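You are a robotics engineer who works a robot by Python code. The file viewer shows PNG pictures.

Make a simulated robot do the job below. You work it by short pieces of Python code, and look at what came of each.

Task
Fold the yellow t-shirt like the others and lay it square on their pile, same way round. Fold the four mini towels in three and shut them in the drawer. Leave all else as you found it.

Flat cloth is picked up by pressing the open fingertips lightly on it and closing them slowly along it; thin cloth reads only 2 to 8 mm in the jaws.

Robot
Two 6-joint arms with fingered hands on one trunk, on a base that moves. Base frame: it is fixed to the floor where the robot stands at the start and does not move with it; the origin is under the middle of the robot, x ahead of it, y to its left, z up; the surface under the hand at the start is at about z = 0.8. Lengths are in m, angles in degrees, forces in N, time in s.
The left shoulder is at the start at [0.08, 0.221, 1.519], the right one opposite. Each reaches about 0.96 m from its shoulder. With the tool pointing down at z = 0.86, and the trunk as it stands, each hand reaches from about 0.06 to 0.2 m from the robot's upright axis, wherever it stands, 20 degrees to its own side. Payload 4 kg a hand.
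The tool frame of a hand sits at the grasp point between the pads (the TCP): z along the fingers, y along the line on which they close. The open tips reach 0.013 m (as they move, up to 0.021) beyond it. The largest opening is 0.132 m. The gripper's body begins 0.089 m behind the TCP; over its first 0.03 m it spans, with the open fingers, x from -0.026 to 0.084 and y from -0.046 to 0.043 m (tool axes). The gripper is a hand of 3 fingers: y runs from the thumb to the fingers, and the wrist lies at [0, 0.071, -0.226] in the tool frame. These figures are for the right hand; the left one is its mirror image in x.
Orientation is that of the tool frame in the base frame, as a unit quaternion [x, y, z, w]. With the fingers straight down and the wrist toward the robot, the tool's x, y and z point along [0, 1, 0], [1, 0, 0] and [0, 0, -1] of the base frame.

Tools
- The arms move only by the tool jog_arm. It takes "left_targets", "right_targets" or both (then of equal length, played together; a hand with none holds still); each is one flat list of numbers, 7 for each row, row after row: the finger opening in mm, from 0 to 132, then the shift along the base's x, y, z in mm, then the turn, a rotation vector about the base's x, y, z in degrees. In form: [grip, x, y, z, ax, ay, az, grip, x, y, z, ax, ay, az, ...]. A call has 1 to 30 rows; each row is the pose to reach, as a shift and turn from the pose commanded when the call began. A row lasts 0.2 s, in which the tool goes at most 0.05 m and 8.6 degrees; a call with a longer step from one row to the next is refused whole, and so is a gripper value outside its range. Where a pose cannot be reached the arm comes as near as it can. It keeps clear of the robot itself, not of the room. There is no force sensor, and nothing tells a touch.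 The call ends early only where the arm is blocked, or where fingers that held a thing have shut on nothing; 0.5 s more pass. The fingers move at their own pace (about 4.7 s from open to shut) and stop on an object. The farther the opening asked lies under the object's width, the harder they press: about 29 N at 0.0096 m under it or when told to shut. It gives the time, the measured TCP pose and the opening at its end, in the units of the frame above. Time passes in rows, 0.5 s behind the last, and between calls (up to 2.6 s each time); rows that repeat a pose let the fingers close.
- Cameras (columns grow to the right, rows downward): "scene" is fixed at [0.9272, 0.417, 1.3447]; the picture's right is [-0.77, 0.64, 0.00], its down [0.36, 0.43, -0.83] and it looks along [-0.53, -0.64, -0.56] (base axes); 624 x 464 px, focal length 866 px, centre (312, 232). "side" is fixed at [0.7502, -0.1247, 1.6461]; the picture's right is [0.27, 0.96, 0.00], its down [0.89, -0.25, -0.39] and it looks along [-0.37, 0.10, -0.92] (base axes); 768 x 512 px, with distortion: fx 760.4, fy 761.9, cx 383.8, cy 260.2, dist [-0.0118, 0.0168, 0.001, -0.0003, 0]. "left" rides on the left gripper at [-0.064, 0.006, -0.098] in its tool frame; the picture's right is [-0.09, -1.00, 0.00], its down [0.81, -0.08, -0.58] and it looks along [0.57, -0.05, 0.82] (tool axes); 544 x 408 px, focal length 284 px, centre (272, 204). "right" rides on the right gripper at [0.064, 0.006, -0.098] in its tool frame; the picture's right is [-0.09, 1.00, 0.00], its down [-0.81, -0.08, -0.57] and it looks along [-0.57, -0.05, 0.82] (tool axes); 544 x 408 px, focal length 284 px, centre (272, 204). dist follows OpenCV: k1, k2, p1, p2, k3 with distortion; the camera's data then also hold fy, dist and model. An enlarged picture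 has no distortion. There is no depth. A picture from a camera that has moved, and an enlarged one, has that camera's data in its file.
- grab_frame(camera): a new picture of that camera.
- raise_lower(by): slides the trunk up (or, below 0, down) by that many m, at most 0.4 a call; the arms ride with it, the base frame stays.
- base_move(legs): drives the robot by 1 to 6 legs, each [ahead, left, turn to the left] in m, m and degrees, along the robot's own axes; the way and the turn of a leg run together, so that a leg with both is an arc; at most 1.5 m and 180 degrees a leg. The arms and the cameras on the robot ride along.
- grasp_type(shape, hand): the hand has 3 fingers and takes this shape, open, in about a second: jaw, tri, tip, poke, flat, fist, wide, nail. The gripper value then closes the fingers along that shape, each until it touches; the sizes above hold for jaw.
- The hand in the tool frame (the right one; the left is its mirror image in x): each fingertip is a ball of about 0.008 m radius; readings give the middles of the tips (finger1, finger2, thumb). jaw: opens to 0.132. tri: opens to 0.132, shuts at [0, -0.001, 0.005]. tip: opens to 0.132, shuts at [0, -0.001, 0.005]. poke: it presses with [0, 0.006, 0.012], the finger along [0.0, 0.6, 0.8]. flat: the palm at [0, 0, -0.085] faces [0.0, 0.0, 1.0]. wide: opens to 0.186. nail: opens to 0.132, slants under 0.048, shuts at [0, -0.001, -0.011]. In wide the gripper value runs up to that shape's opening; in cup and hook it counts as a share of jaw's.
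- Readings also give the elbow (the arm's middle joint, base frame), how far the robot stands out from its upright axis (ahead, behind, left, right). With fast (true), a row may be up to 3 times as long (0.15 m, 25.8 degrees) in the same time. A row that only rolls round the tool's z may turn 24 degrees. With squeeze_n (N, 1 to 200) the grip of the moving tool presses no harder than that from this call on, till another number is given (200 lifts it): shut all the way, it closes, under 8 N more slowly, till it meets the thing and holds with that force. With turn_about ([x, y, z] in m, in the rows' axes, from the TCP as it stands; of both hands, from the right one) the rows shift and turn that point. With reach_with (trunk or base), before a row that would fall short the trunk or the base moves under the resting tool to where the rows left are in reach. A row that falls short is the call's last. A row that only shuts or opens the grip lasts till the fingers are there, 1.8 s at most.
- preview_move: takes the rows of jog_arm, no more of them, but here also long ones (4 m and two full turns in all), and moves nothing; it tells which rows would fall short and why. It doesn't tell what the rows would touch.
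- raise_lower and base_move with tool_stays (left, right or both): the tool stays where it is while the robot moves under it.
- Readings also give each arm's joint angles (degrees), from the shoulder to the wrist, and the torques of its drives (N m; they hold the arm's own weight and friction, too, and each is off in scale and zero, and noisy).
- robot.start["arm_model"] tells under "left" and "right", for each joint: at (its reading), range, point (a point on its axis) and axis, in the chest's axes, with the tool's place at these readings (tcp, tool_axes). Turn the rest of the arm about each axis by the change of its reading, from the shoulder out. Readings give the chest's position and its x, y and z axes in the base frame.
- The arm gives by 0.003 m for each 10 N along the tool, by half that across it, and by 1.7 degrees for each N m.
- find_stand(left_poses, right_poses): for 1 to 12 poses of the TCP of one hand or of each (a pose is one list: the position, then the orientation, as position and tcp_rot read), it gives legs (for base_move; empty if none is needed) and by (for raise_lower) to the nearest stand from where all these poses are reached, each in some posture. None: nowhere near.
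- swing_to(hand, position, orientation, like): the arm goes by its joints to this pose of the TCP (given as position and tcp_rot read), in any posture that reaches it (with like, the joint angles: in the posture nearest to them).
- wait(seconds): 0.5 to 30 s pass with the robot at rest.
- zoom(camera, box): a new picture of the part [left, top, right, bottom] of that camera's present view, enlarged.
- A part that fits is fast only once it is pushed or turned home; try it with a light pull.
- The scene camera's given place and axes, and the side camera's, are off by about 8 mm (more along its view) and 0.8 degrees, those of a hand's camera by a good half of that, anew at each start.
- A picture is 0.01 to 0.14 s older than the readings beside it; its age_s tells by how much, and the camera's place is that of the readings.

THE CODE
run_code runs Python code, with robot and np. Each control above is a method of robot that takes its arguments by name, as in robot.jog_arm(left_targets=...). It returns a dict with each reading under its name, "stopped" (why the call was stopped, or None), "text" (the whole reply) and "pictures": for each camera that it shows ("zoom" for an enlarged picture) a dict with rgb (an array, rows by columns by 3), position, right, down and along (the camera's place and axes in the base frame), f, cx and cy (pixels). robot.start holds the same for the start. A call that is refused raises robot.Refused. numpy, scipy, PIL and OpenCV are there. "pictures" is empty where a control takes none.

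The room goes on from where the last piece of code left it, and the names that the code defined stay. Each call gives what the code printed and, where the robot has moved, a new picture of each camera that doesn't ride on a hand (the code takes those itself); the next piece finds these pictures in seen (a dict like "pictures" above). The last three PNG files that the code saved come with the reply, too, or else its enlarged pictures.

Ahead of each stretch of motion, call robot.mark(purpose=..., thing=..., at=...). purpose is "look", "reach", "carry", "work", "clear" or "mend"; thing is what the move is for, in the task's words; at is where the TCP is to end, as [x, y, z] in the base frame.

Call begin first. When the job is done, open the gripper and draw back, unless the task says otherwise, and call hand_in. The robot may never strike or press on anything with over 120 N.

Request:
begin()

```text
The code runs in /workdir/runs/start0.
time: 0.0
left_position: [0.6613, 0.1712, 0.9843]
left_tcp_rot: [0.706, 0.708, -0.001, -0.002]
left_finger_gap: 0.1318
left_shape: jaw
left_fingertips: [[-0.012, 0.0737, 0.0041], [0.0119, 0.074, 0.005], [0.0003, -0.0757, 0.0037]]
left_joint angles: [-4.3, 54.6, 0.0, 21.2, 3.1, -115.7, 4.8]
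left_joint torques: [0.68, 23.27, -0.56, 6.72, 0.12, -0.41, -0.14]
left_elbow: [0.407, 0.196, 1.333]
right_position: [0.5716, -0.3704, 0.8989]
right_tcp_rot: [0.707, 0.707, 0.0, 0.0]
right_finger_gap: 0.1318
right_shape: jaw
right_fingertips: [[0.0121, 0.0739, 0.0047], [-0.0125, 0.0745, 0.0052], [0.0004, -0.0755, 0.0036]]
right_joint angles: [15.0, 36.2, 0.0, 41.2, -10.6, -115.9, -16.2]
right_joint torques: [0.5, 15.65, 1.08, 3.14, -0.04, -0.7, -0.04]
right_elbow: [0.324, -0.286, 1.239]
trunk travel left (down, up): [-0.771, 0.069]
robot x, y, heading: [0.0008, 0.0013, -0.2]
stands out: [0.79, 0.29, 0.3, 0.42]
chest position: [0.0057, -0.0008, 1.5188]
chest axes: [[1.0, 0.0, -0.0037], [0.0, 1.0, 0.0006], [0.0037, -0.0006, 1.0]]
at 0 s; pictures: scene, side
```

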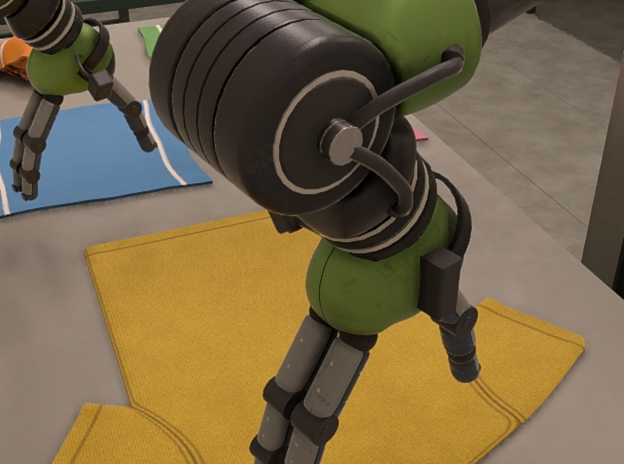

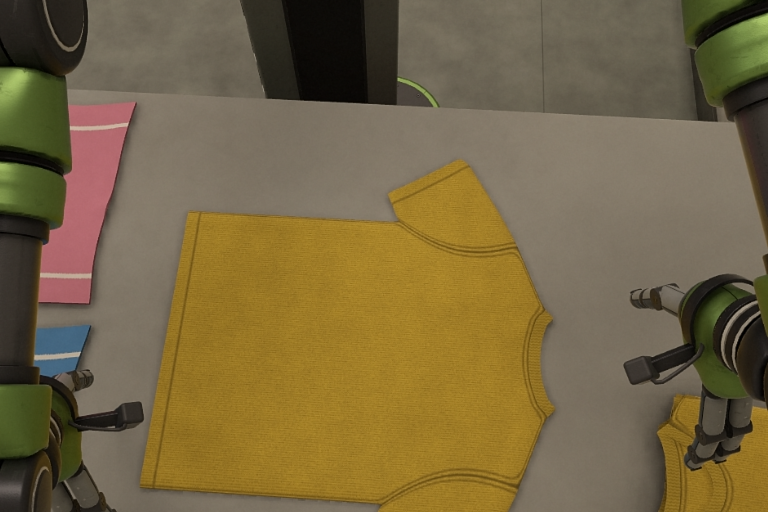

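```python
from PIL import Image
import json
print(robot.start.keys())
print(robot.start['arm_model'])
def save(p,name):
    Image.fromarray(np.asarray(p['rgb']).astype(np.uint8)).save(name)
P={}
for c in ['left','right']:
    r=robot.grab_frame(camera=c)
    p=r['pictures'][c]; P[c]=p
    print(c,{k:v for k,v in p.items() if k!='rgb'})
    im=Image.fromarray(p['rgb']).resize((1088,816),Image.LANCZOS); im.save(c+'.png')
for c in ['scene','side']:
    print(c,{k:v for k,v in robot.start['pictures'][c].items() if k!='rgb'})
```

```text
dict_keys(['stopped', 'text', 'time', 'left_position', 'left_tcp_rot', 'left_finger_gap', 'left_shape', 'left_fingertips', 'left_joint angles', 'left_joint torques', 'left_elbow', 'right_position', 'right_tcp_rot', 'right_finger_gap', 'right_shape', 'right_fingertips', 'right_joint angles', 'right_joint torques', 'right_elbow', 'trunk travel left (down, up)', 'robot x, y, heading', 'stands out', 'chest position', 'chest axes', 'pictures', 'arm_model'])
{'left': {'at': [-4.35, 54.63, 0.0, 21.23, 3.1, -115.74, 4.79], 'range': [[-107.0, 107.0], [-66.0, 124.0], [0.0, 0.0], [2.0, 147.0], [-164.0, 164.0], [-115.0, 115.0], [-172.0, 172.0]], 'point': [[0.0739, 0.2217, 0.1039], [0.0743, 0.2217, 0.0003], [0.166, 0.2147, -0.0645], [0.4018, 0.1967, -0.1846], [0.4986, 0.1894, -0.2477], [0.7237, 0.1722, -0.3037], [0.6789, 0.1722, -0.3575]], 'axis': [[-0.0037, 0.0006, 1.0], [-0.0758, -0.9971, 0.0003], [0.0, 0.0, 0.0], [-0.0758, -0.9971, 0.0003], [-0.9678, 0.0736, 0.2406], [-0.0627, -0.9966, 0.0528], [0.6398, 0.0005, 0.7686]], 'slides': [False, False, False, False, False, False, False], 'tcp': [0.6539, 0.1723, -0.5296], 'tool_axes': [[-0.0015, 1.0, 0.0006], [1.0, 0.0015, 0.0039], [0.0039, 0.0006, -1.0]]}, 'right': {'at': [14.95, 36.2, 0.0, 41.22, -10.57, -115.86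, -16.24], 'range': [[-107.0, 107.0], [-66.0, 124.0], [0.0, 0.0], [2.0, 147.0], [-164.0, 164.0], [-115.0, 115.0], [-172.0, 172.0]], 'point': [[0.0739, -0.2199, 0.1042], [0.0743, -0.22, 0.0005], [0.1389, -0.2372, -0.09], [0.3189, -0.2852, -0.2787], [0.4144, -0.3107, -0.3392], [0.6339, -0.3692, -0.3889], [0.5893, -0.3693, -0.4429]], 'axis': [[0.0037, -0.0006, -1.0], [-0.258, -0.9661, -0.0004], [0.0, 0.0, 0.0], [-0.258, -0.9661, -0.0004], [0.9438, -0.2519, -0.214], [-0.2157, -0.96, 0.1787], [-0.637, -0.0003, -0.7709]], 'slides': [False, False, False, False, False, False, False], 'tcp': [0.5649, -0.3694, -0.6151], 'tool_axes': [[0.0002, 1.0, -0.0006], [1.0, -0.0002, 0.0076], [0.0076, -0.0006, -1.0]]}}
left {'position': array([0.6683, 0.107 , 1.0817]), 'right': array([-0.9956, -0.0935,  0.0028]), 'down': array([-0.0747,  0.8126,  0.5779]), 'along': array([-0.0563,  0.5752, -0.8161]), 'f': 283.9, 'cx': 272.0, 'cy': 204.0, 'age_s': 0.049}
right {'position': array([ 0.5773, -0.3062,  0.9972]), 'right': array([ 9.957e-01, -9.340e-02,  5.000e-04]), 'down': array([-0.0768, -0.8156,  0.5734]), 'along': array([-0.0532, -0.5709, -0.8193]), 'f': 283.9, 'cx': 272.0, 'cy': 204.0, 'age_s': 0.042}
scene {'position': array([0.9272, 0.417 , 1.3447]), 'right': array([-0.7675,  0.641 ,  0.    ]), 'down': array([ 0.3571,  0.4276, -0.8305]), 'along': array([-0.5324, -0.6374, -0.5571]), 'f': 865.8, 'cx': 312.0, 'cy': 232.0, 'age_s': 0.049}
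side {'position': array([ 0.7502, -0.1247,  1.6461]), 'right': array([0.2668, 0.9638, 0.    ]), 'down': array([ 0.8894, -0.2462, -0.3853]), 'along': array([-0.3713,  0.1028, -0.9228]), 'f': 760.4, 'cx': 383.8, 'cy': 260.2, 'fy': 761.9, 'dist': array([-0.0118,  0.0168,  0.001 , -0.0003,  0.    ]), 'model': 'radial', 'age_s': 0.084}
at 0 s; pictures: left.png, right.png
```

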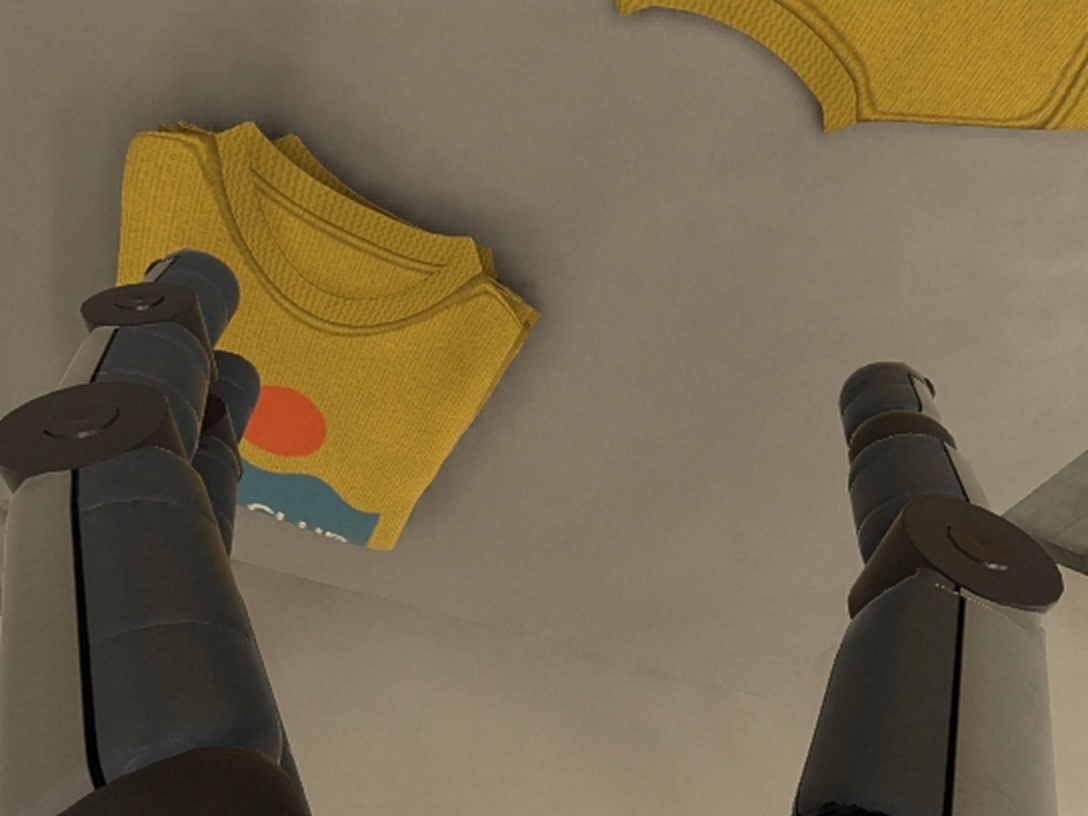

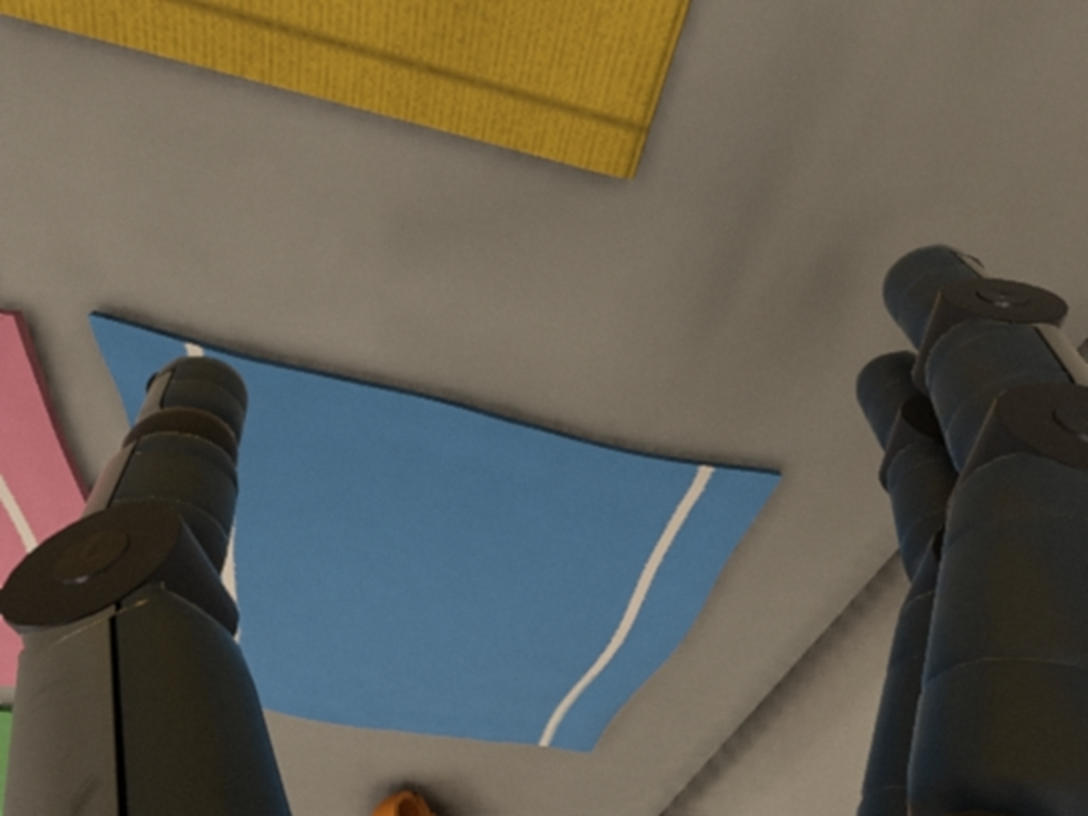

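```python
import cv2
from PIL import ImageDraw
def proj(p,X):
    X=np.asarray(X,float); d=X-np.asarray(p['position'])
    x=d@np.asarray(p['right']); y=d@np.asarray(p['down']); z=d@np.asarray(p['along'])
    z=np.where(z>1e-3,z,np.nan)
    a=x/z;b=y/z
    if 'dist' in p and p.get('dist') is not None:
        k1,k2,p1,p2,k3=p['dist']; r2=a*a+b*b
        g=1+k1*r2+k2*r2*r2+k3*r2**3
        a,b=a*g+2*p1*a*b+p2*(r2+2*a*a), b*g+p1*(r2+2*b*b)+2*p2*a*b
    return np.stack([p['cx']+p['f']*a,p['cy']+p.get('fy',p['f'])*b],-1)
def ray(p,u,v):
    a=(u-p['cx'])/p['f'];b=(v-p['cy'])/p.get('fy',p['f'])
    if 'dist' in p and p.get('dist') is not None:
        k1,k2,p1,p2,k3=p['dist'];a0,b0=a,b
        for _ in range(8):
            r2=a*a+b*b;g=1+k1*r2+k2*r2*r2+k3*r2**3
            a,b=(a0-2*p1*a*b-p2*(r2+2*a*a))/g,(b0-p1*(r2+2*b*b)-2*p2*a*b)/g
    d=np.asarray(p['along'])+a*np.asarray(p['right'])+b*np.asarray(p['down'])
    return d/np.linalg.norm(d)
def bp(p,u,v,z=0.8):
    d=ray(p,u,v);o=np.asarray(p['position']);return o+d*(z-o[2])/d[2]
def tri(obs):
    A=np.zeros((3,3));b=np.zeros(3)
    for p,u,v in obs:
        d=ray(p,u,v);M=np.eye(3)-np.outer(d,d);A+=M;b+=M@np.asarray(p['position'])
    X=np.linalg.solve(A,b)
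    return X,[np.round(proj(p,X)-[u,v],1) for p,u,v in obs]
def ortho(p,xr,yr,z=0.8,res=0.001,grid=0.05,name=None):
    # picture: up=+x, left=+y
    xs=np.arange(xr[1],xr[0],-res);ys=np.arange(yr[1],yr[0],-res)
    X,Y=np.meshgrid(xs,ys,indexing='ij')
    uv=proj(p,np.stack([X,Y,np.full_like(X,z)],-1)); uv=np.nan_to_num(uv,nan=-10).astype(np.float32)
    im=cv2.remap(np.ascontiguousarray(p['rgb']),uv[...,0]-0.5,uv[...,1]-0.5,cv2.INTER_CUBIC)
    im=Image.fromarray(im)
    if grid:
        d=ImageDraw.Draw(im,'RGBA')
        for x in np.arange(np.ceil(xr[0]/grid)*grid,xr[1],grid):
            r=(xr[1]-x)/res; d.line([(0,r),(im.width,r)],fill=(255,255,255,70)); d.text((2,r),f'{x:.2f}',fill=(255,255,255,255))
        for y in np.arange(np.ceil(yr[0]/grid)*grid,yr[1],grid):
            c=(yr[1]-y)/res; d.line([(c,0),(c,im.height)],fill=(255,255,255,70)); d.text((c+2,2),f'{y:.2f}',fill=(255,255,255,255))
    if name: im.save(name)
    return im
S0=robot.start['pictures']
L0=P['left'];R0=P['right']
xr=(0.1,1.0);yr=(-1.0,0.6)
ortho(S0['side'],xr,yr,res=0.0013,grid=0.1,name='a.png')
ortho(S0['scene'],xr,yr,res=0.0013,grid=0.1,name='b.png')
a=np.array(ortho(L0,xr,yr,res=0.0013,grid=0.1));b=np.array(ortho(R0,xr,yr,res=0.0013,grid=0.1))
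c=int((0.6+0.12)/0.0013); a[:,c:]=b[:,c:]; Image.fromarray(a).save('c.png')
```

```text
at 0 s; pictures: a.png, b.png, c.png
```

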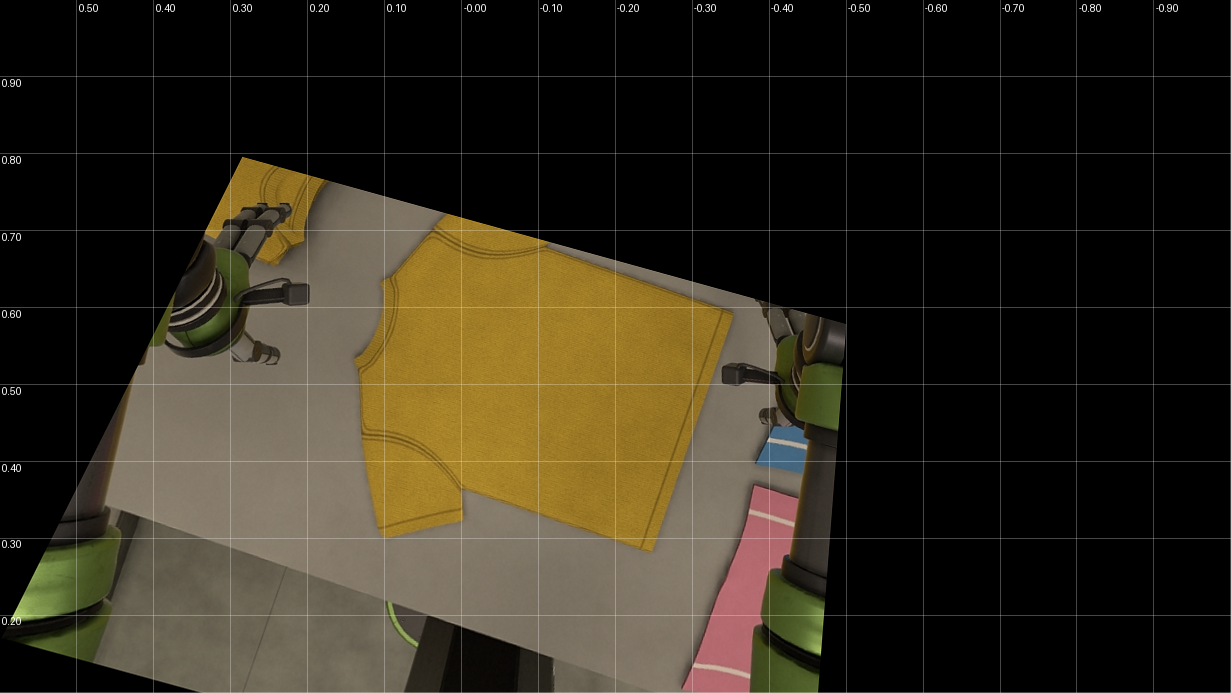

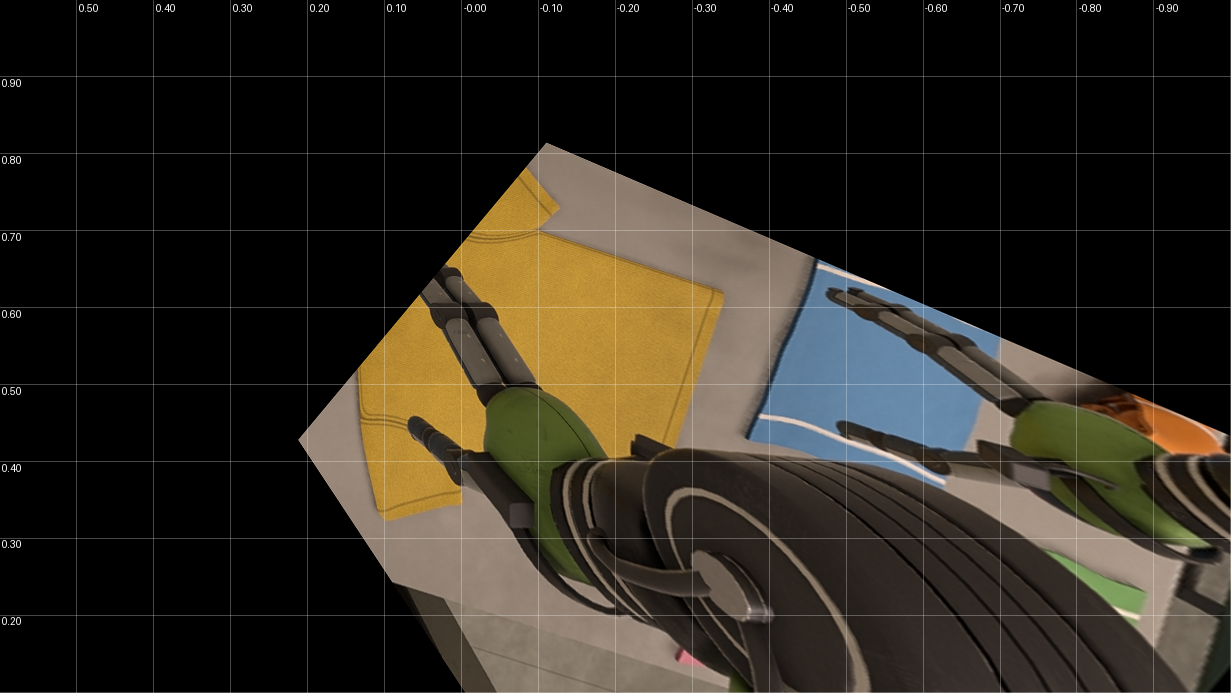

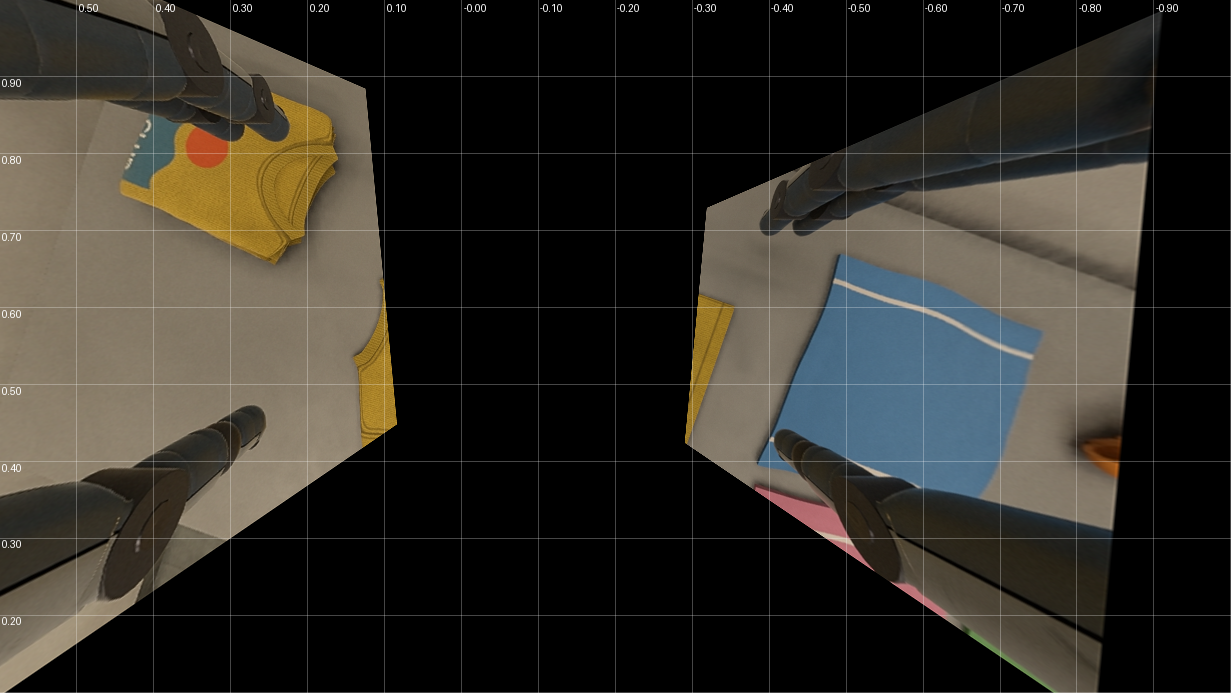

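```python
def zoom(cam,box,name):
    r=robot.zoom(camera=cam,box=box); p=r['pictures']['zoom']; save(p,name); print(name,p['rgb'].shape); return p
z1=zoom('scene',[0,0,260,190],'a.png')
z2=zoom('scene',[380,0,624,300],'b.png')
z3=zoom('side',[384,0,768,256],'c.png')
```

```text
a.png (464, 624, 3)
b.png (464, 624, 3)
c.png (512, 768, 3)
at 0 s; pictures: a.png, b.png, c.png
```

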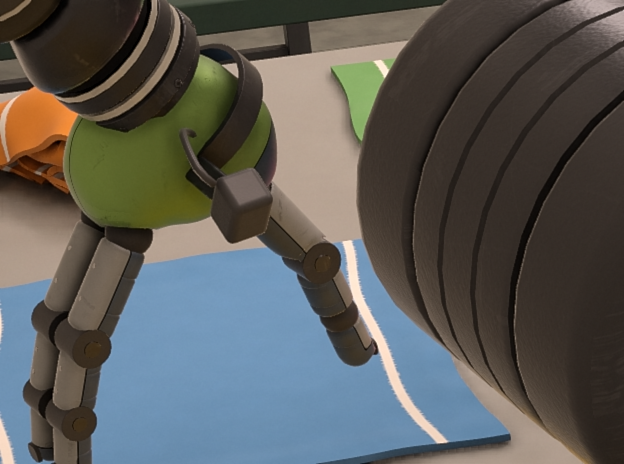

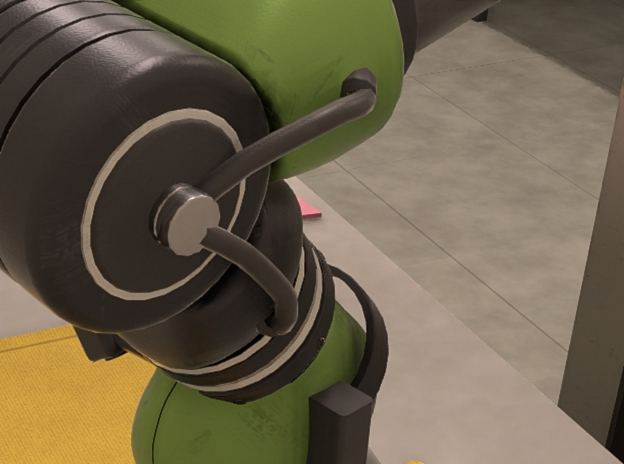

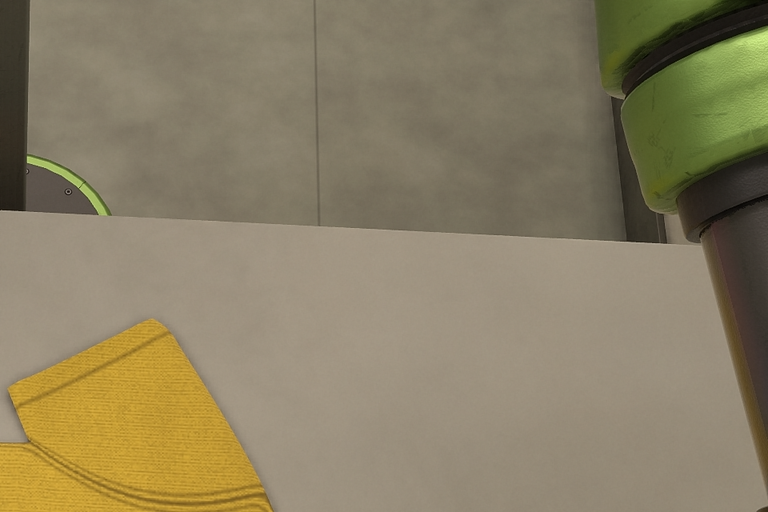

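```python
z4=zoom('left',[30,40,290,300],'a.png')
z5=zoom('left',[100,200,544,408],'b.png')
z6=zoom('right',[100,250,544,408],'c.png')
```

```text
a.png (408, 544, 3)
b.png (408, 544, 3)
c.png (408, 544, 3)
at 0 s; pictures: a.png, b.png, c.png
```

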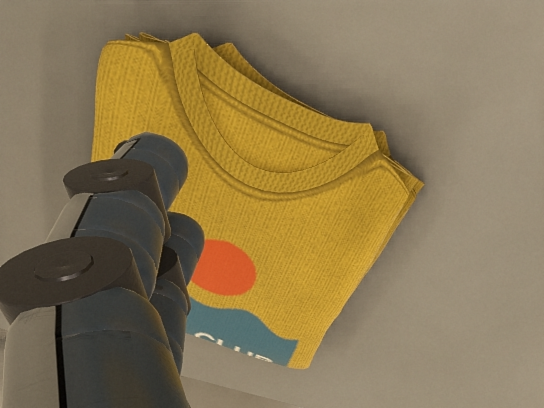

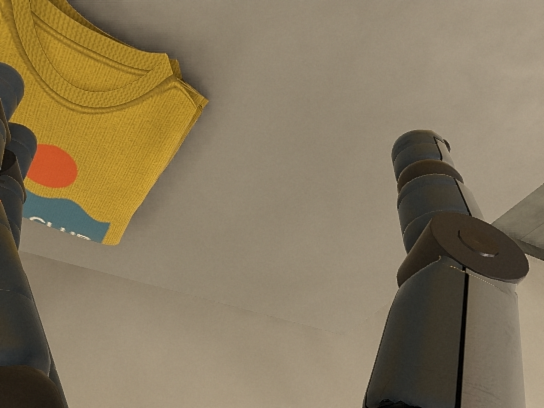

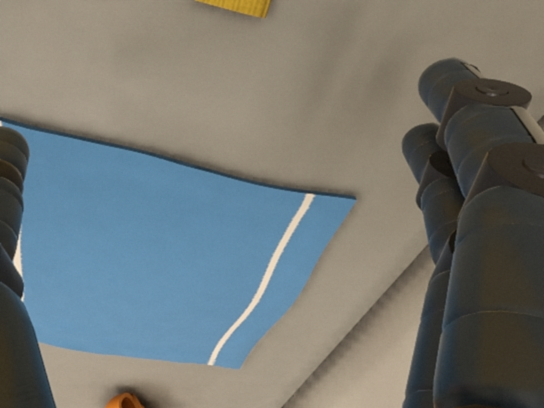

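```python
def crop_sheet(items,name,half=16,sc=8,cols=5):
    # items: (label,p,u,v)
    n=len(items);rows=(n+cols-1)//cols;W=2*half*sc
    sheet=Image.new('RGB',(cols*W,rows*W))
    for i,(lab,p,u,v) in enumerate(items):
        M=np.array([[1/sc,0,u-half-0.5+0.5/sc],[0,1/sc,v-half-0.5+0.5/sc]])
        im=cv2.warpAffine(np.ascontiguousarray(p['rgb']),M,(W,W),flags=cv2.INTER_CUBIC|cv2.WARP_INVERSE_MAP)
        im=Image.fromarray(im);d=ImageDraw.Draw(im,'RGBA')
        d.line([(W/2,0),(W/2,W)],fill=(0,255,255,130));d.line([(0,W/2),(W,W/2)],fill=(0,255,255,130))
        d.text((3,3),f'{lab} {u:.1f},{v:.1f}',fill=(255,255,255));d.rectangle([0,0,W-1,W-1],outline=(0,0,0))
        sheet.paste(im,((i%cols)*W,(i//cols)*W))
    sheet.save(name)
SD=S0['side'];SC=S0['scene']
it=[('hemF side',SD,140.5,487),('hemF scene',SC,84,249),('hemF R',R0,316,90),
('colN side',SD,553.5,319),('colN L',L0,413,66.5),('colF side',SD,554,410),('colF L',L0,309.5,8),
('slvN1 side',SD,463,159),('slvN1 scene',SC,585,344),('slvN2 side',SD,388,193),('slvN2 scene',SC,488,298),
('blue side',SD,90.5,325),('blue scene',SC,212,181),('blue R',R0,45,156),
('pink side',SD,90,303),('pink R',R0,9,156),('pile side',SD,676,394),('pile L',L0,270,157),('pinkN side',SD,136,101),('pinkN scene',SC,428,138)]
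crop_sheet(it,'a.png')
```

```text
at 0 s; pictures: a.png
```

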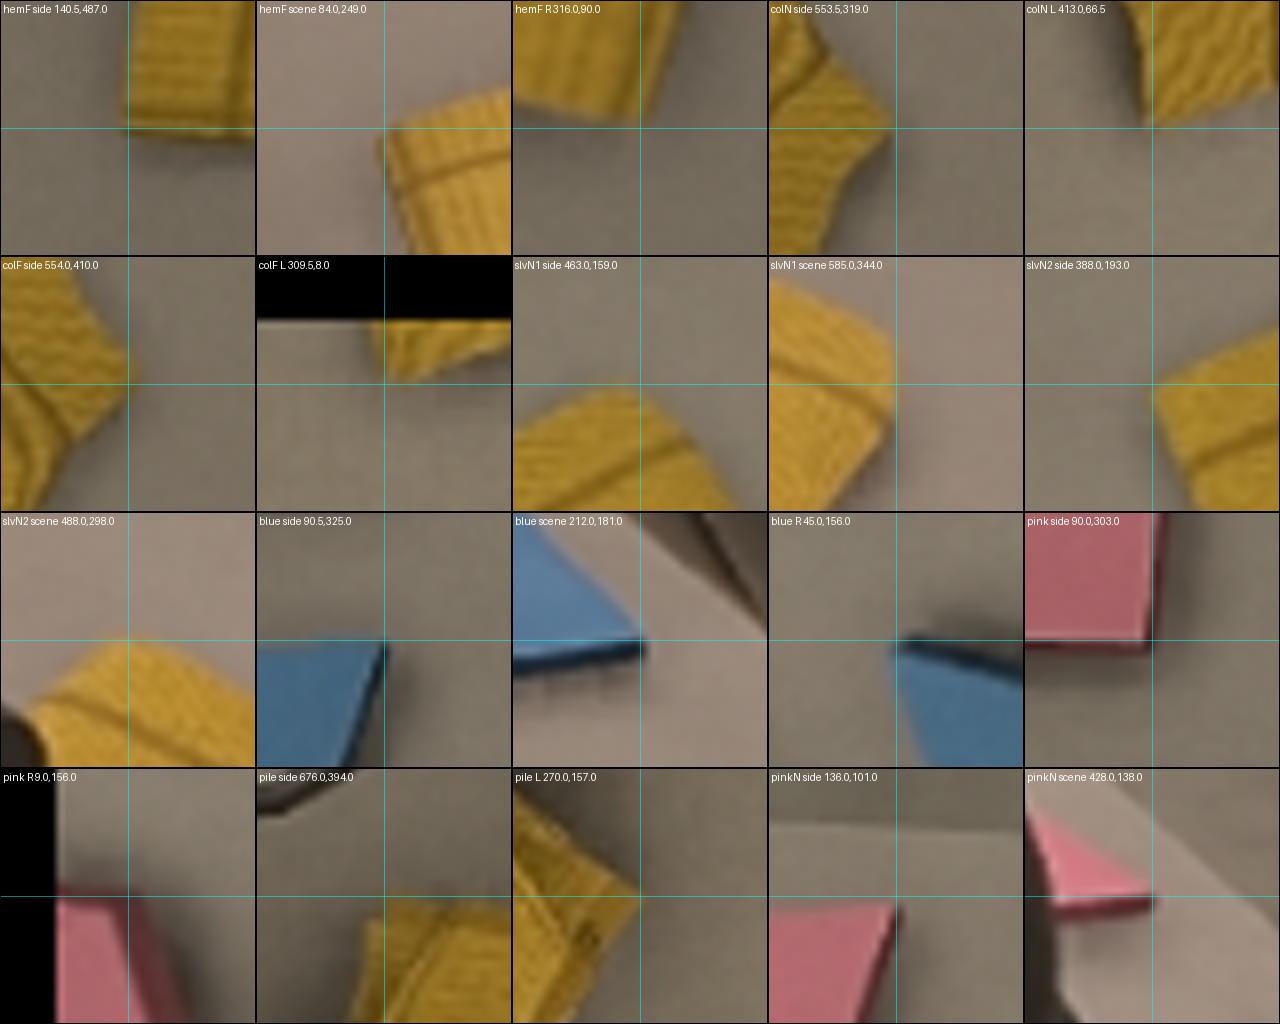

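```python
from scipy.spatial.transform import Rotation as Rot
pts={'hemF':[(SD,139.7,487.5),(SC,83.2,249.8),(R0,316.5,89.5)],
'colN':[(SD,553.5,319.3),(L0,413.3,66.5)],'colF':[(SD,555,409.7),(L0,310,8.3)],
'slvN1':[(SD,462.5,159),(SC,585.5,344)],'slvN2':[(SD,388,193.3),(SC,488,297.7)],
'blue':[(SD,90.3,325),(SC,212,180.7),(R0,44.5,157.3)],'pink':[(SD,89.5,303),(R0,6.8,157.7)],'pinkN':[(SD,135.3,102),(SC,428,138)]}
for k,v in pts.items():
    X,e=tri(v);print(k,X.round(4),e)
def tips(st,h):
    R=Rot.from_quat(st[h+'_tcp_rot']).as_matrix()
    return np.array(st[h+'_position'])+np.array(st[h+'_fingertips'])@R.T
st=robot.start
it=[]
for h in ['left','right']:
    T=tips(st,h)
    for nm,p in [('side',SD),('scene',SC),('hand',L0 if h=='left' else R0)]:
        for i in range(3):
            u,v=proj(p,T[i])
            if 0<u<p['rgb'].shape[1] and 0<v<p['rgb'].shape[0]: it.append((f'{h}{i} {nm}',p,u,v))
crop_sheet(it,'a.png',half=40,sc=3)
```

```text
hemF [ 0.6029 -0.3587  0.7859] [array([ 0. , 11.1]), array([ 9.1, -3.1]), array([-1.9,  1.5])]
colN [0.5334 0.1423 0.7952] [array([ 0., -0.]), array([-0., -0.])]
colF [0.6344 0.1075 0.7928] [array([0.4, 0.9]), array([1.2, 0. ])]
slvN1 [0.305  0.101  0.7883] [array([-2.1,  7.2]), array([ 9. , -4.4])]
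slvN2 [ 0.3283 -0.0045  0.7927] [array([-1.6,  6.4]), array([ 7.3, -3.5])]
blue [ 0.4052 -0.3842  0.7977] [array([-0.5,  7.6]), array([10.5, -7.9]), array([12.9, -2.4])]
pink [ 0.371  -0.3796  0.803 ] [array([-0.9,  0.3]), array([-0.8, -1.4])]
pinkN [ 0.1112 -0.293   0.7917] [array([-2. ,  9.2]), array([ 8. , -4.3])]
at 0 s; pictures: a.png
```

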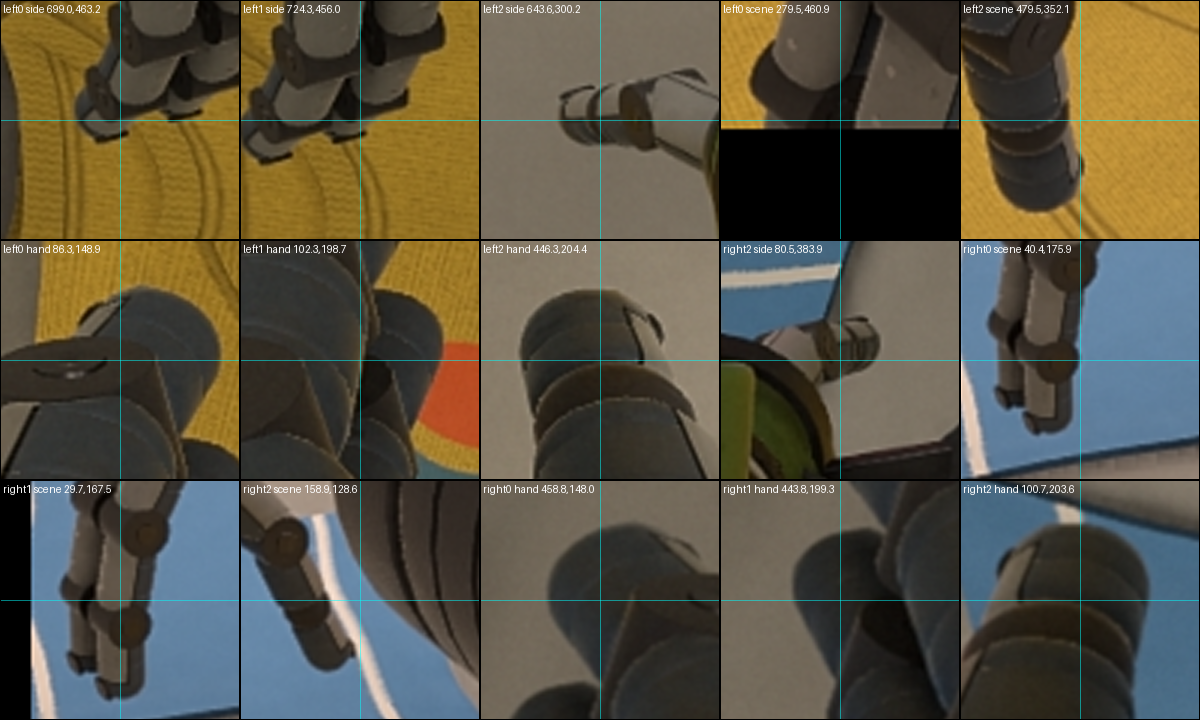

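```python
from scipy.optimize import least_squares
AM=robot.start['arm_model']
JI=[0,1,3,4,5,6]
def rotm(ax,a):
    ax=np.asarray(ax,float);ax=ax/np.linalg.norm(ax);K=np.array([[0,-ax[2],ax[1]],[ax[2],0,-ax[0]],[-ax[1],ax[0],0]])
    return np.eye(3)+np.sin(a)*K+(1-np.cos(a))*K@K
def fk(h,q,full=False):
    m=AM[h];R=np.eye(3);t=np.zeros(3);pts=[];axs=[]
    for k,i in enumerate(JI):
        p=np.array(m['point'][i]);a=np.array(m['axis'][i])
        pts.append(R@p+t);axs.append(R@a)
        Ri=rotm(a,np.radians(q[k]-m['at'][i]))
        t=R@(p-Ri@p)+t;R=R@Ri
    P_=R@np.array(m['tcp'])+t;RR=R@np.array(m['tool_axes']).T
    return (P_,RR,np.array(pts),np.array(axs)) if full else (P_,RR)
LO=np.array([AM['left']['range'][i][0] for i in JI]);HI=np.array([AM['left']['range'][i][1] for i in JI])
def ik(h,p,R,q0,it=60):
    q=np.clip(np.array(q0,float),LO,HI)
    for _ in range(it):
        P_,RR,pts,axs=fk(h,q,True)
        e=np.r_[p-P_,0.2*Rot.from_matrix(R@RR.T).as_rotvec()]
        if np.linalg.norm(e)<2e-4: break
        J=np.vstack([np.cross(axs,P_-pts).T,0.2*axs.T])
        dq=np.degrees(J.T@np.linalg.solve(J@J.T+1e-4*np.eye(6),e))
        s=np.abs(dq).max()
        if s>20:dq*=20/s
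        q=np.clip(q+dq,LO,HI)
    P_,RR,pts,axs=fk(h,q,True)
    return q,np.linalg.norm(np.r_[p-P_,0.2*Rot.from_matrix(R@RR.T).as_rotvec()]),pts
RD=np.array([[0,1,0],[1,0,0],[0,0,-1.]]).T
def Rz(a): return rotm([0,0,1],np.radians(a))
def Ry(a): return rotm([0,1,0],np.radians(a))
def Rx(a): return rotm([1,0,0],np.radians(a))
def q6(st,h): return np.array(st[h+'_joint angles'])[JI]
# robot-relative reach test: point (ahead,left,z), chest height ch
def reach(h,p,yaw,ch,pre=np.eye(3),verbose=False):
    pc=np.array(p)-[0.005,0,ch];R=pre@Rz(yaw)@RD
    sols=[]
    for j5 in (0,-70,70,-140,140):
        for j7 in (-120,0,120):
            for j6 in (-70,50):
                q,e,pts=ik(h,pc,R,[0,40,40,j5,j6,j7],40)
                if e<1e-3 and not any(np.abs(q-s[0]).max()<3 for s in sols): sols.append((q,pts[2][2]+ch))
    return sols
import time
t=time.time()
for nm,h,p in [('nearslv','left',(0.28,0.15,0.81)),('nearhem','right',(0.365,-0.13,0.81)),('farslv','left',(0.73,0.15,0.81)),('farhem','right',(0.66,-0.13,0.81))]:
    for ch in (1.52,1.35,1.25):
        for yaw in (0,90,150,180,-150,-90):
            s=reach(h,p,yaw,ch)
            if s: print(nm,ch,yaw,[(np.round(q).astype(int).tolist(),round(e,2)) for q,e in s])
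print(time.time()-t)
```

```text
nearslv 1.52 90 [([0, -24, 99, -139, 78, -100], np.float64(1.16)), ([0, -24, 99, 41, -78, 80], np.float64(1.16))]
nearslv 1.52 150 [([-15, -32, 103, -162, 33, -27], np.float64(1.18)), ([-15, -32, 103, 18, -33, 153], np.float64(1.18))]
nearslv 1.52 180 [([-29, -32, 103, -30, -39, -133], np.float64(1.18)), ([-29, -32, 103, 150, 39, 47], np.float64(1.18))]
nearslv 1.52 -150 [([-38, -28, 101, -42, -63, -96], np.float64(1.17)), ([-38, -28, 101, 138, 63, 84], np.float64(1.17))]
nearslv 1.52 -90 [([-36, -18, 94, -32, -101, -54], np.float64(1.15)), ([-36, -18, 94, 148, 101, 126], np.float64(1.15))]
nearslv 1.35 90 [([0, -28, 130, -139, 99, -82], np.float64(1.0)), ([0, -28, 130, 41, -99, 98], np.float64(1.0))]
nearslv 1.35 150 [([-15, -38, 135, 12, -59, 162], np.float64(1.03))]
nearslv 1.35 180 [([-29, -37, 135, -20, -63, -147], np.float64(1.03)), ([-29, -37, 135, 160, 63, 33], np.float64(1.03))]
nearslv 1.35 -150 [([-38, -32, 132, -37, -84, -114], np.float64(1.01)), ([-38, -32, 132, 143, 84, 66], np.float64(1.01))]
nearslv 1.25 90 [([0, -23, 144, -136, 113, -68], np.float64(0.89)), ([0, -23, 144, 44, -113, 112], np.float64(0.89))]
nearslv 1.25 -150 [([-38, -28, 147, -37, -99, -125], np.float64(0.9)), ([-38, -28, 147, 143, 99, 55], np.float64(0.9))]
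nearhem 1.52 90 [([-30, -6, 84, -34, -99, -59], np.float64(1.14)), ([-30, -6, 84, 146, 99, 121], np.float64(1.14))]
nearhem 1.52 150 [([-29, -16, 93, -39, -61, -106], np.float64(1.15)), ([-29, -16, 93, 141, 61, 74], np.float64(1.15))]
nearhem 1.52 180 [([-23, -20, 96, -22, -41, -145], np.float64(1.15)), ([-23, -20, 96, 158, 41, 35], np.float64(1.15))]
nearhem 1.52 -150 [([-14, -20, 96, -163, 38, -26], np.float64(1.15)), ([-14, -20, 96, 17, -38, 154], np.float64(1.15))]
nearhem 1.52 -90 [([-4, -12, 90, -139, 78, -95], np.float64(1.15)), ([-4, -12, 89, 41, -78, 85], np.float64(1.15))]
nearhem 1.35 150 [([-29, -19, 124, -34, -83, -123], np.float64(0.98)), ([-29, -19, 124, 146, 83, 57], np.float64(0.98))]
nearhem 1.35 180 [([-23, -23, 126, -16, -67, -156], np.float64(0.99))]
nearhem 1.35 -150 [([-14, -23, 127, 11, -65, 163], np.float64(0.99))]
nearhem 1.35 -90 [([-4, -14, 120, -139, 100, -77], np.float64(0.98)), ([-4, -14, 120, 41, -100, 103], np.float64(0.98))]
nearhem 1.25 150 [([-29, -13, 137, -34, -99, -134], np.float64(0.88)), ([-29, -13, 137, 146, 99, 46], np.float64(0.88))]
nearhem 1.25 180 [([-23, -17, 140, -14, -85, -161], np.float64(0.88))]
nearhem 1.25 -150 [([-14, -18, 140, 10, -84, 166], np.float64(0.88))]
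nearhem 1.25 -90 [([-4, -9, 133, -136, 113, -64], np.float64(0.87)), ([-4, -9, 133, 44, -113, 116], np.float64(0.87))]
farslv 1.35 150 [([-4, 35, 56, -160, 56, -33], np.float64(1.07)), ([-4, 35, 56, 20, -56, 147], np.float64(1.07))]
farslv 1.35 180 [([-7, 34, 58, -6, -53, -171], np.float64(1.06))]
farslv 1.35 -150 [([-10, 37, 53, -29, -60, -132], np.float64(1.07)), ([-10, 37, 53, 151, 60, 48], np.float64(1.07))]
farslv 1.25 90 [([0, 48, 48, -140, 95, -85], np.float64(1.03)), ([0, 48, 48, 40, -95, 95], np.float64(1.03))]
farslv 1.25 150 [([-4, 36, 71, -162, 71, -27], np.float64(0.97)), ([-4, 36, 71, 18, -71, 153], np.float64(0.97))]
farslv 1.25 -150 [([-10, 38, 68, -25, -75, -140], np.float64(0.98)), ([-10, 38, 68, 155, 75, 40], np.float64(0.98))]
farslv 1.25 -90 [([-12, 53, 40, -40, -100, -82], np.float64(1.06)), ([-12, 53, 40, 140, 100, 98], np.float64(1.06))]
farhem 1.52 150 [([-14, 42, 12, -52, -34, -97], np.float64(1.27)), ([-14, 42, 12, 128, 34, 83], np.float64(1.27))]
farhem 1.52 180 [([-10, 31, 33, -15, -25, -158], np.float64(1.22))]
farhem 1.52 -150 [([-6, 33, 30, -147, 29, -48], np.float64(1.23)), ([-6, 33, 30, 33, -29, 132], np.float64(1.23))]
farhem 1.35 90 [([-16, 38, 51, -39, -99, -77], np.float64(1.08)), ([-16, 38, 51, 141, 99, 103], np.float64(1.08))]
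farhem 1.35 150 [([-14, 24, 73, -28, -69, -133], np.float64(1.03)), ([-14, 24, 74, 152, 69, 47], np.float64(1.03))]
farhem 1.35 180 [([-10, 22, 78, -7, -60, -169], np.float64(1.02))]
farhem 1.35 -150 [([-6, 22, 77, -163, 63, -27], np.float64(1.02)), ([-6, 22, 77, 17, -63, 153], np.float64(1.02))]
farhem 1.35 -90 [([-2, 33, 59, -140, 91, -87], np.float64(1.06)), ([-2, 33, 59, 40, -91, 93], np.float64(1.06))]
farhem 1.25 90 [([-16, 38, 67, -42, -112, -88], np.float64(0.98)), ([-16, 38, 67, 138, 112, 92], np.float64(0.98))]
farhem 1.25 150 [([-14, 27, 86, -26, -83, -140], np.float64(0.93)), ([-14, 27, 86, 154, 83, 40], np.float64(0.93))]
farhem 1.25 180 [([-10, 25, 90, -7, -75, -171], np.float64(0.93))]
farhem 1.25 -150 [([-6, 25, 89, 16, -77, 158], np.float64(0.93))]
farhem 1.25 -90 [([-2, 34, 74, -139, 103, -77], np.float64(0.96)), ([-2, 34, 74, 41, -103, 103], np.float64(0.96))]
15.850084781646729
at 0 s; pictures: none, as the robot has not moved
```

```python
zc=zoom('side',[220,0,460,160],'a.png')
for u,v in [(70,90),(267,99),(397,104),(730,122)]: print(bp(SD,u,v).round(3))
for u,v in [(267,98),(240,0),(295,100),(283,0),(367,102),(364,0),(397,103),(399,0)]:
    d=ray(SD,u,v);o=SD['position'];print(u,v,[(o+d*(x-o[0])/d[0]).round(3).tolist() for x in (0.1,0,-0.1)])
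for u,v in [(582,262),(598,130),(610,5)]:
    d=ray(SC,u,v);o=SC['position'];print(u,v,[(o+d*(x-o[0])/d[0]).round(3).tolist() for x in (0.1,0,-0.1)])
for u,v in [(398,77),(420,85),(438,105)]: print([bp(SD,u,v,z).round(3).tolist() for z in (0.1,0.2,0.3)])
```

```text
a.png (512, 768, 3)
[ 0.061 -0.368  0.8  ]
[ 0.146 -0.118  0.8  ]
[0.199 0.046 0.8  ]
[0.342 0.458 0.8  ]
267 98 [[0.1, -0.117, 0.738], [0.0, -0.116, 0.598], [-0.1, -0.115, 0.459]]
240 0 [[0.1, -0.121, 0.938], [0.0, -0.12, 0.829], [-0.1, -0.119, 0.72]]
295 100 [[0.1, -0.078, 0.718], [0.0, -0.071, 0.575], [-0.1, -0.064, 0.433]]
283 0 [[0.1, -0.071, 0.923], [0.0, -0.062, 0.812], [-0.1, -0.054, 0.701]]
367 102 [[0.1, 0.029, 0.671], [0.0, 0.052, 0.521], [-0.1, 0.076, 0.371]]
364 0 [[0.1, 0.03, 0.893], [0.0, 0.053, 0.777], [-0.1, 0.077, 0.661]]
397 103 [[0.1, 0.077, 0.65], [0.0, 0.108, 0.497], [-0.1, 0.139, 0.344]]
399 0 [[0.1, 0.075, 0.879], [0.0, 0.106, 0.761], [-0.1, 0.137, 0.643]]
582 262 [[0.1, -0.043, 0.706], [0.0, -0.099, 0.629], [-0.1, -0.155, 0.552]]
598 130 [[0.1, -0.059, 0.886], [0.0, -0.116, 0.83], [-0.1, -0.174, 0.775]]
610 5 [[0.1, -0.074, 1.029], [0.0, -0.134, 0.991], [-0.1, -0.193, 0.953]]
[[-0.331, 0.211, 0.1], [-0.261, 0.189, 0.2], [-0.191, 0.167, 0.3]]
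[[-0.294, 0.256, 0.1], [-0.227, 0.231, 0.2], [-0.159, 0.207, 0.3]]
[[-0.227, 0.281, 0.1], [-0.164, 0.255, 0.2], [-0.101, 0.229, 0.3]]
at 0 s; pictures: a.png
```

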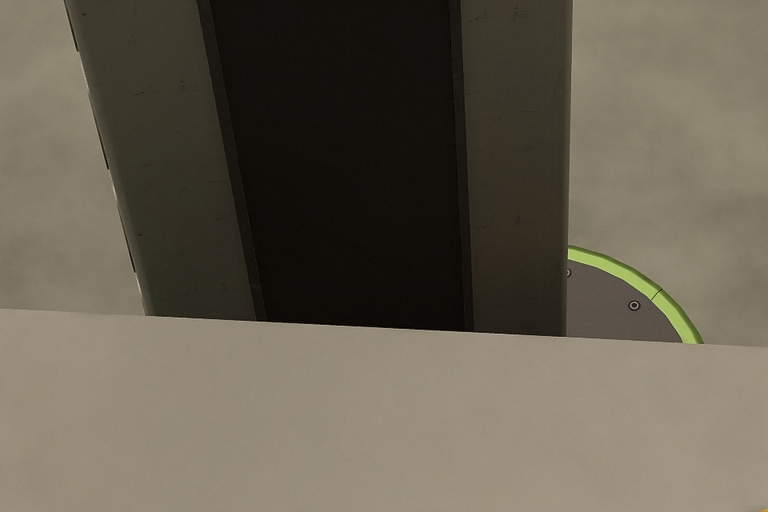

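```python
LOG=[]
def snap(st,cams=('left','right')):
    out={'st':{k:v for k,v in st.items() if k not in('pictures','text')}}
    for c in cams: out[c]=robot.grab_frame(camera=c)['pictures'][c]
    LOG.append(out);return out
def big(p,name,s=2): Image.fromarray(p['rgb']).resize((int(p['rgb'].shape[1]*s),int(p['rgb'].shape[0]*s)),Image.LANCZOS).save(name)
LOG.append({'st':{k:v for k,v in robot.start.items() if k not in('pictures','text')},'left':L0,'right':R0,'side':SD,'scene':SC})
robot.mark(purpose='reach',thing='yellow t-shirt',at=[0.70,0.0,0.98])
st=robot.base_move(legs=[[0.01,0.06,-18.6]])
print(st['text'])
s=snap(st,('left','right','side','scene'))
big(s['left'],'a.png');big(s['right'],'b.png')
```

```text
time: 1.6
left_position: [0.7009, 0.0086, 0.9844]
left_tcp_rot: [0.812, 0.584, 0.0, -0.003]
left_finger_gap: 0.1318
left_shape: jaw
left_fingertips: [[-0.012, 0.0737, 0.0041], [0.0119, 0.074, 0.005], [0.0003, -0.0757, 0.0037]]
left_joint angles: [-4.4, 55.4, 0.0, 19.6, 3.1, -115.0, 4.8]
left_joint torques: [0.59, 23.29, -0.76, 6.84, 0.1, -0.37, -0.16]
left_elbow: [0.47, 0.113, 1.337]
right_position: [0.4431, -0.4758, 0.8988]
right_tcp_rot: [0.812, 0.584, 0.001, 0.0]
right_finger_gap: 0.1318
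right_shape: jaw
right_fingertips: [[0.0121, 0.0739, 0.0047], [-0.0125, 0.0745, 0.0052], [0.0004, -0.0755, 0.0036]]
right_joint angles: [15.0, 36.2, 0.0, 41.2, -10.6, -115.9, -16.3]
right_joint torques: [0.22, 16.03, 1.25, 3.21, -0.06, -0.63, -0.02]
right_elbow: [0.235, -0.316, 1.239]
trunk travel left (down, up): [-0.771, 0.069]
robot x, y, heading: [0.0165, 0.0578, -18.6]
stands out: [0.79, 0.29, 0.3, 0.42]
chest position: [0.0244, 0.0542, 1.5188]
chest axes: [[0.948, -0.3182, -0.0037], [0.3182, 0.948, 0.0013], [0.0031, -0.0024, 1.0]]
at 2 s; pictures: scene, side, a.png, b.png
```

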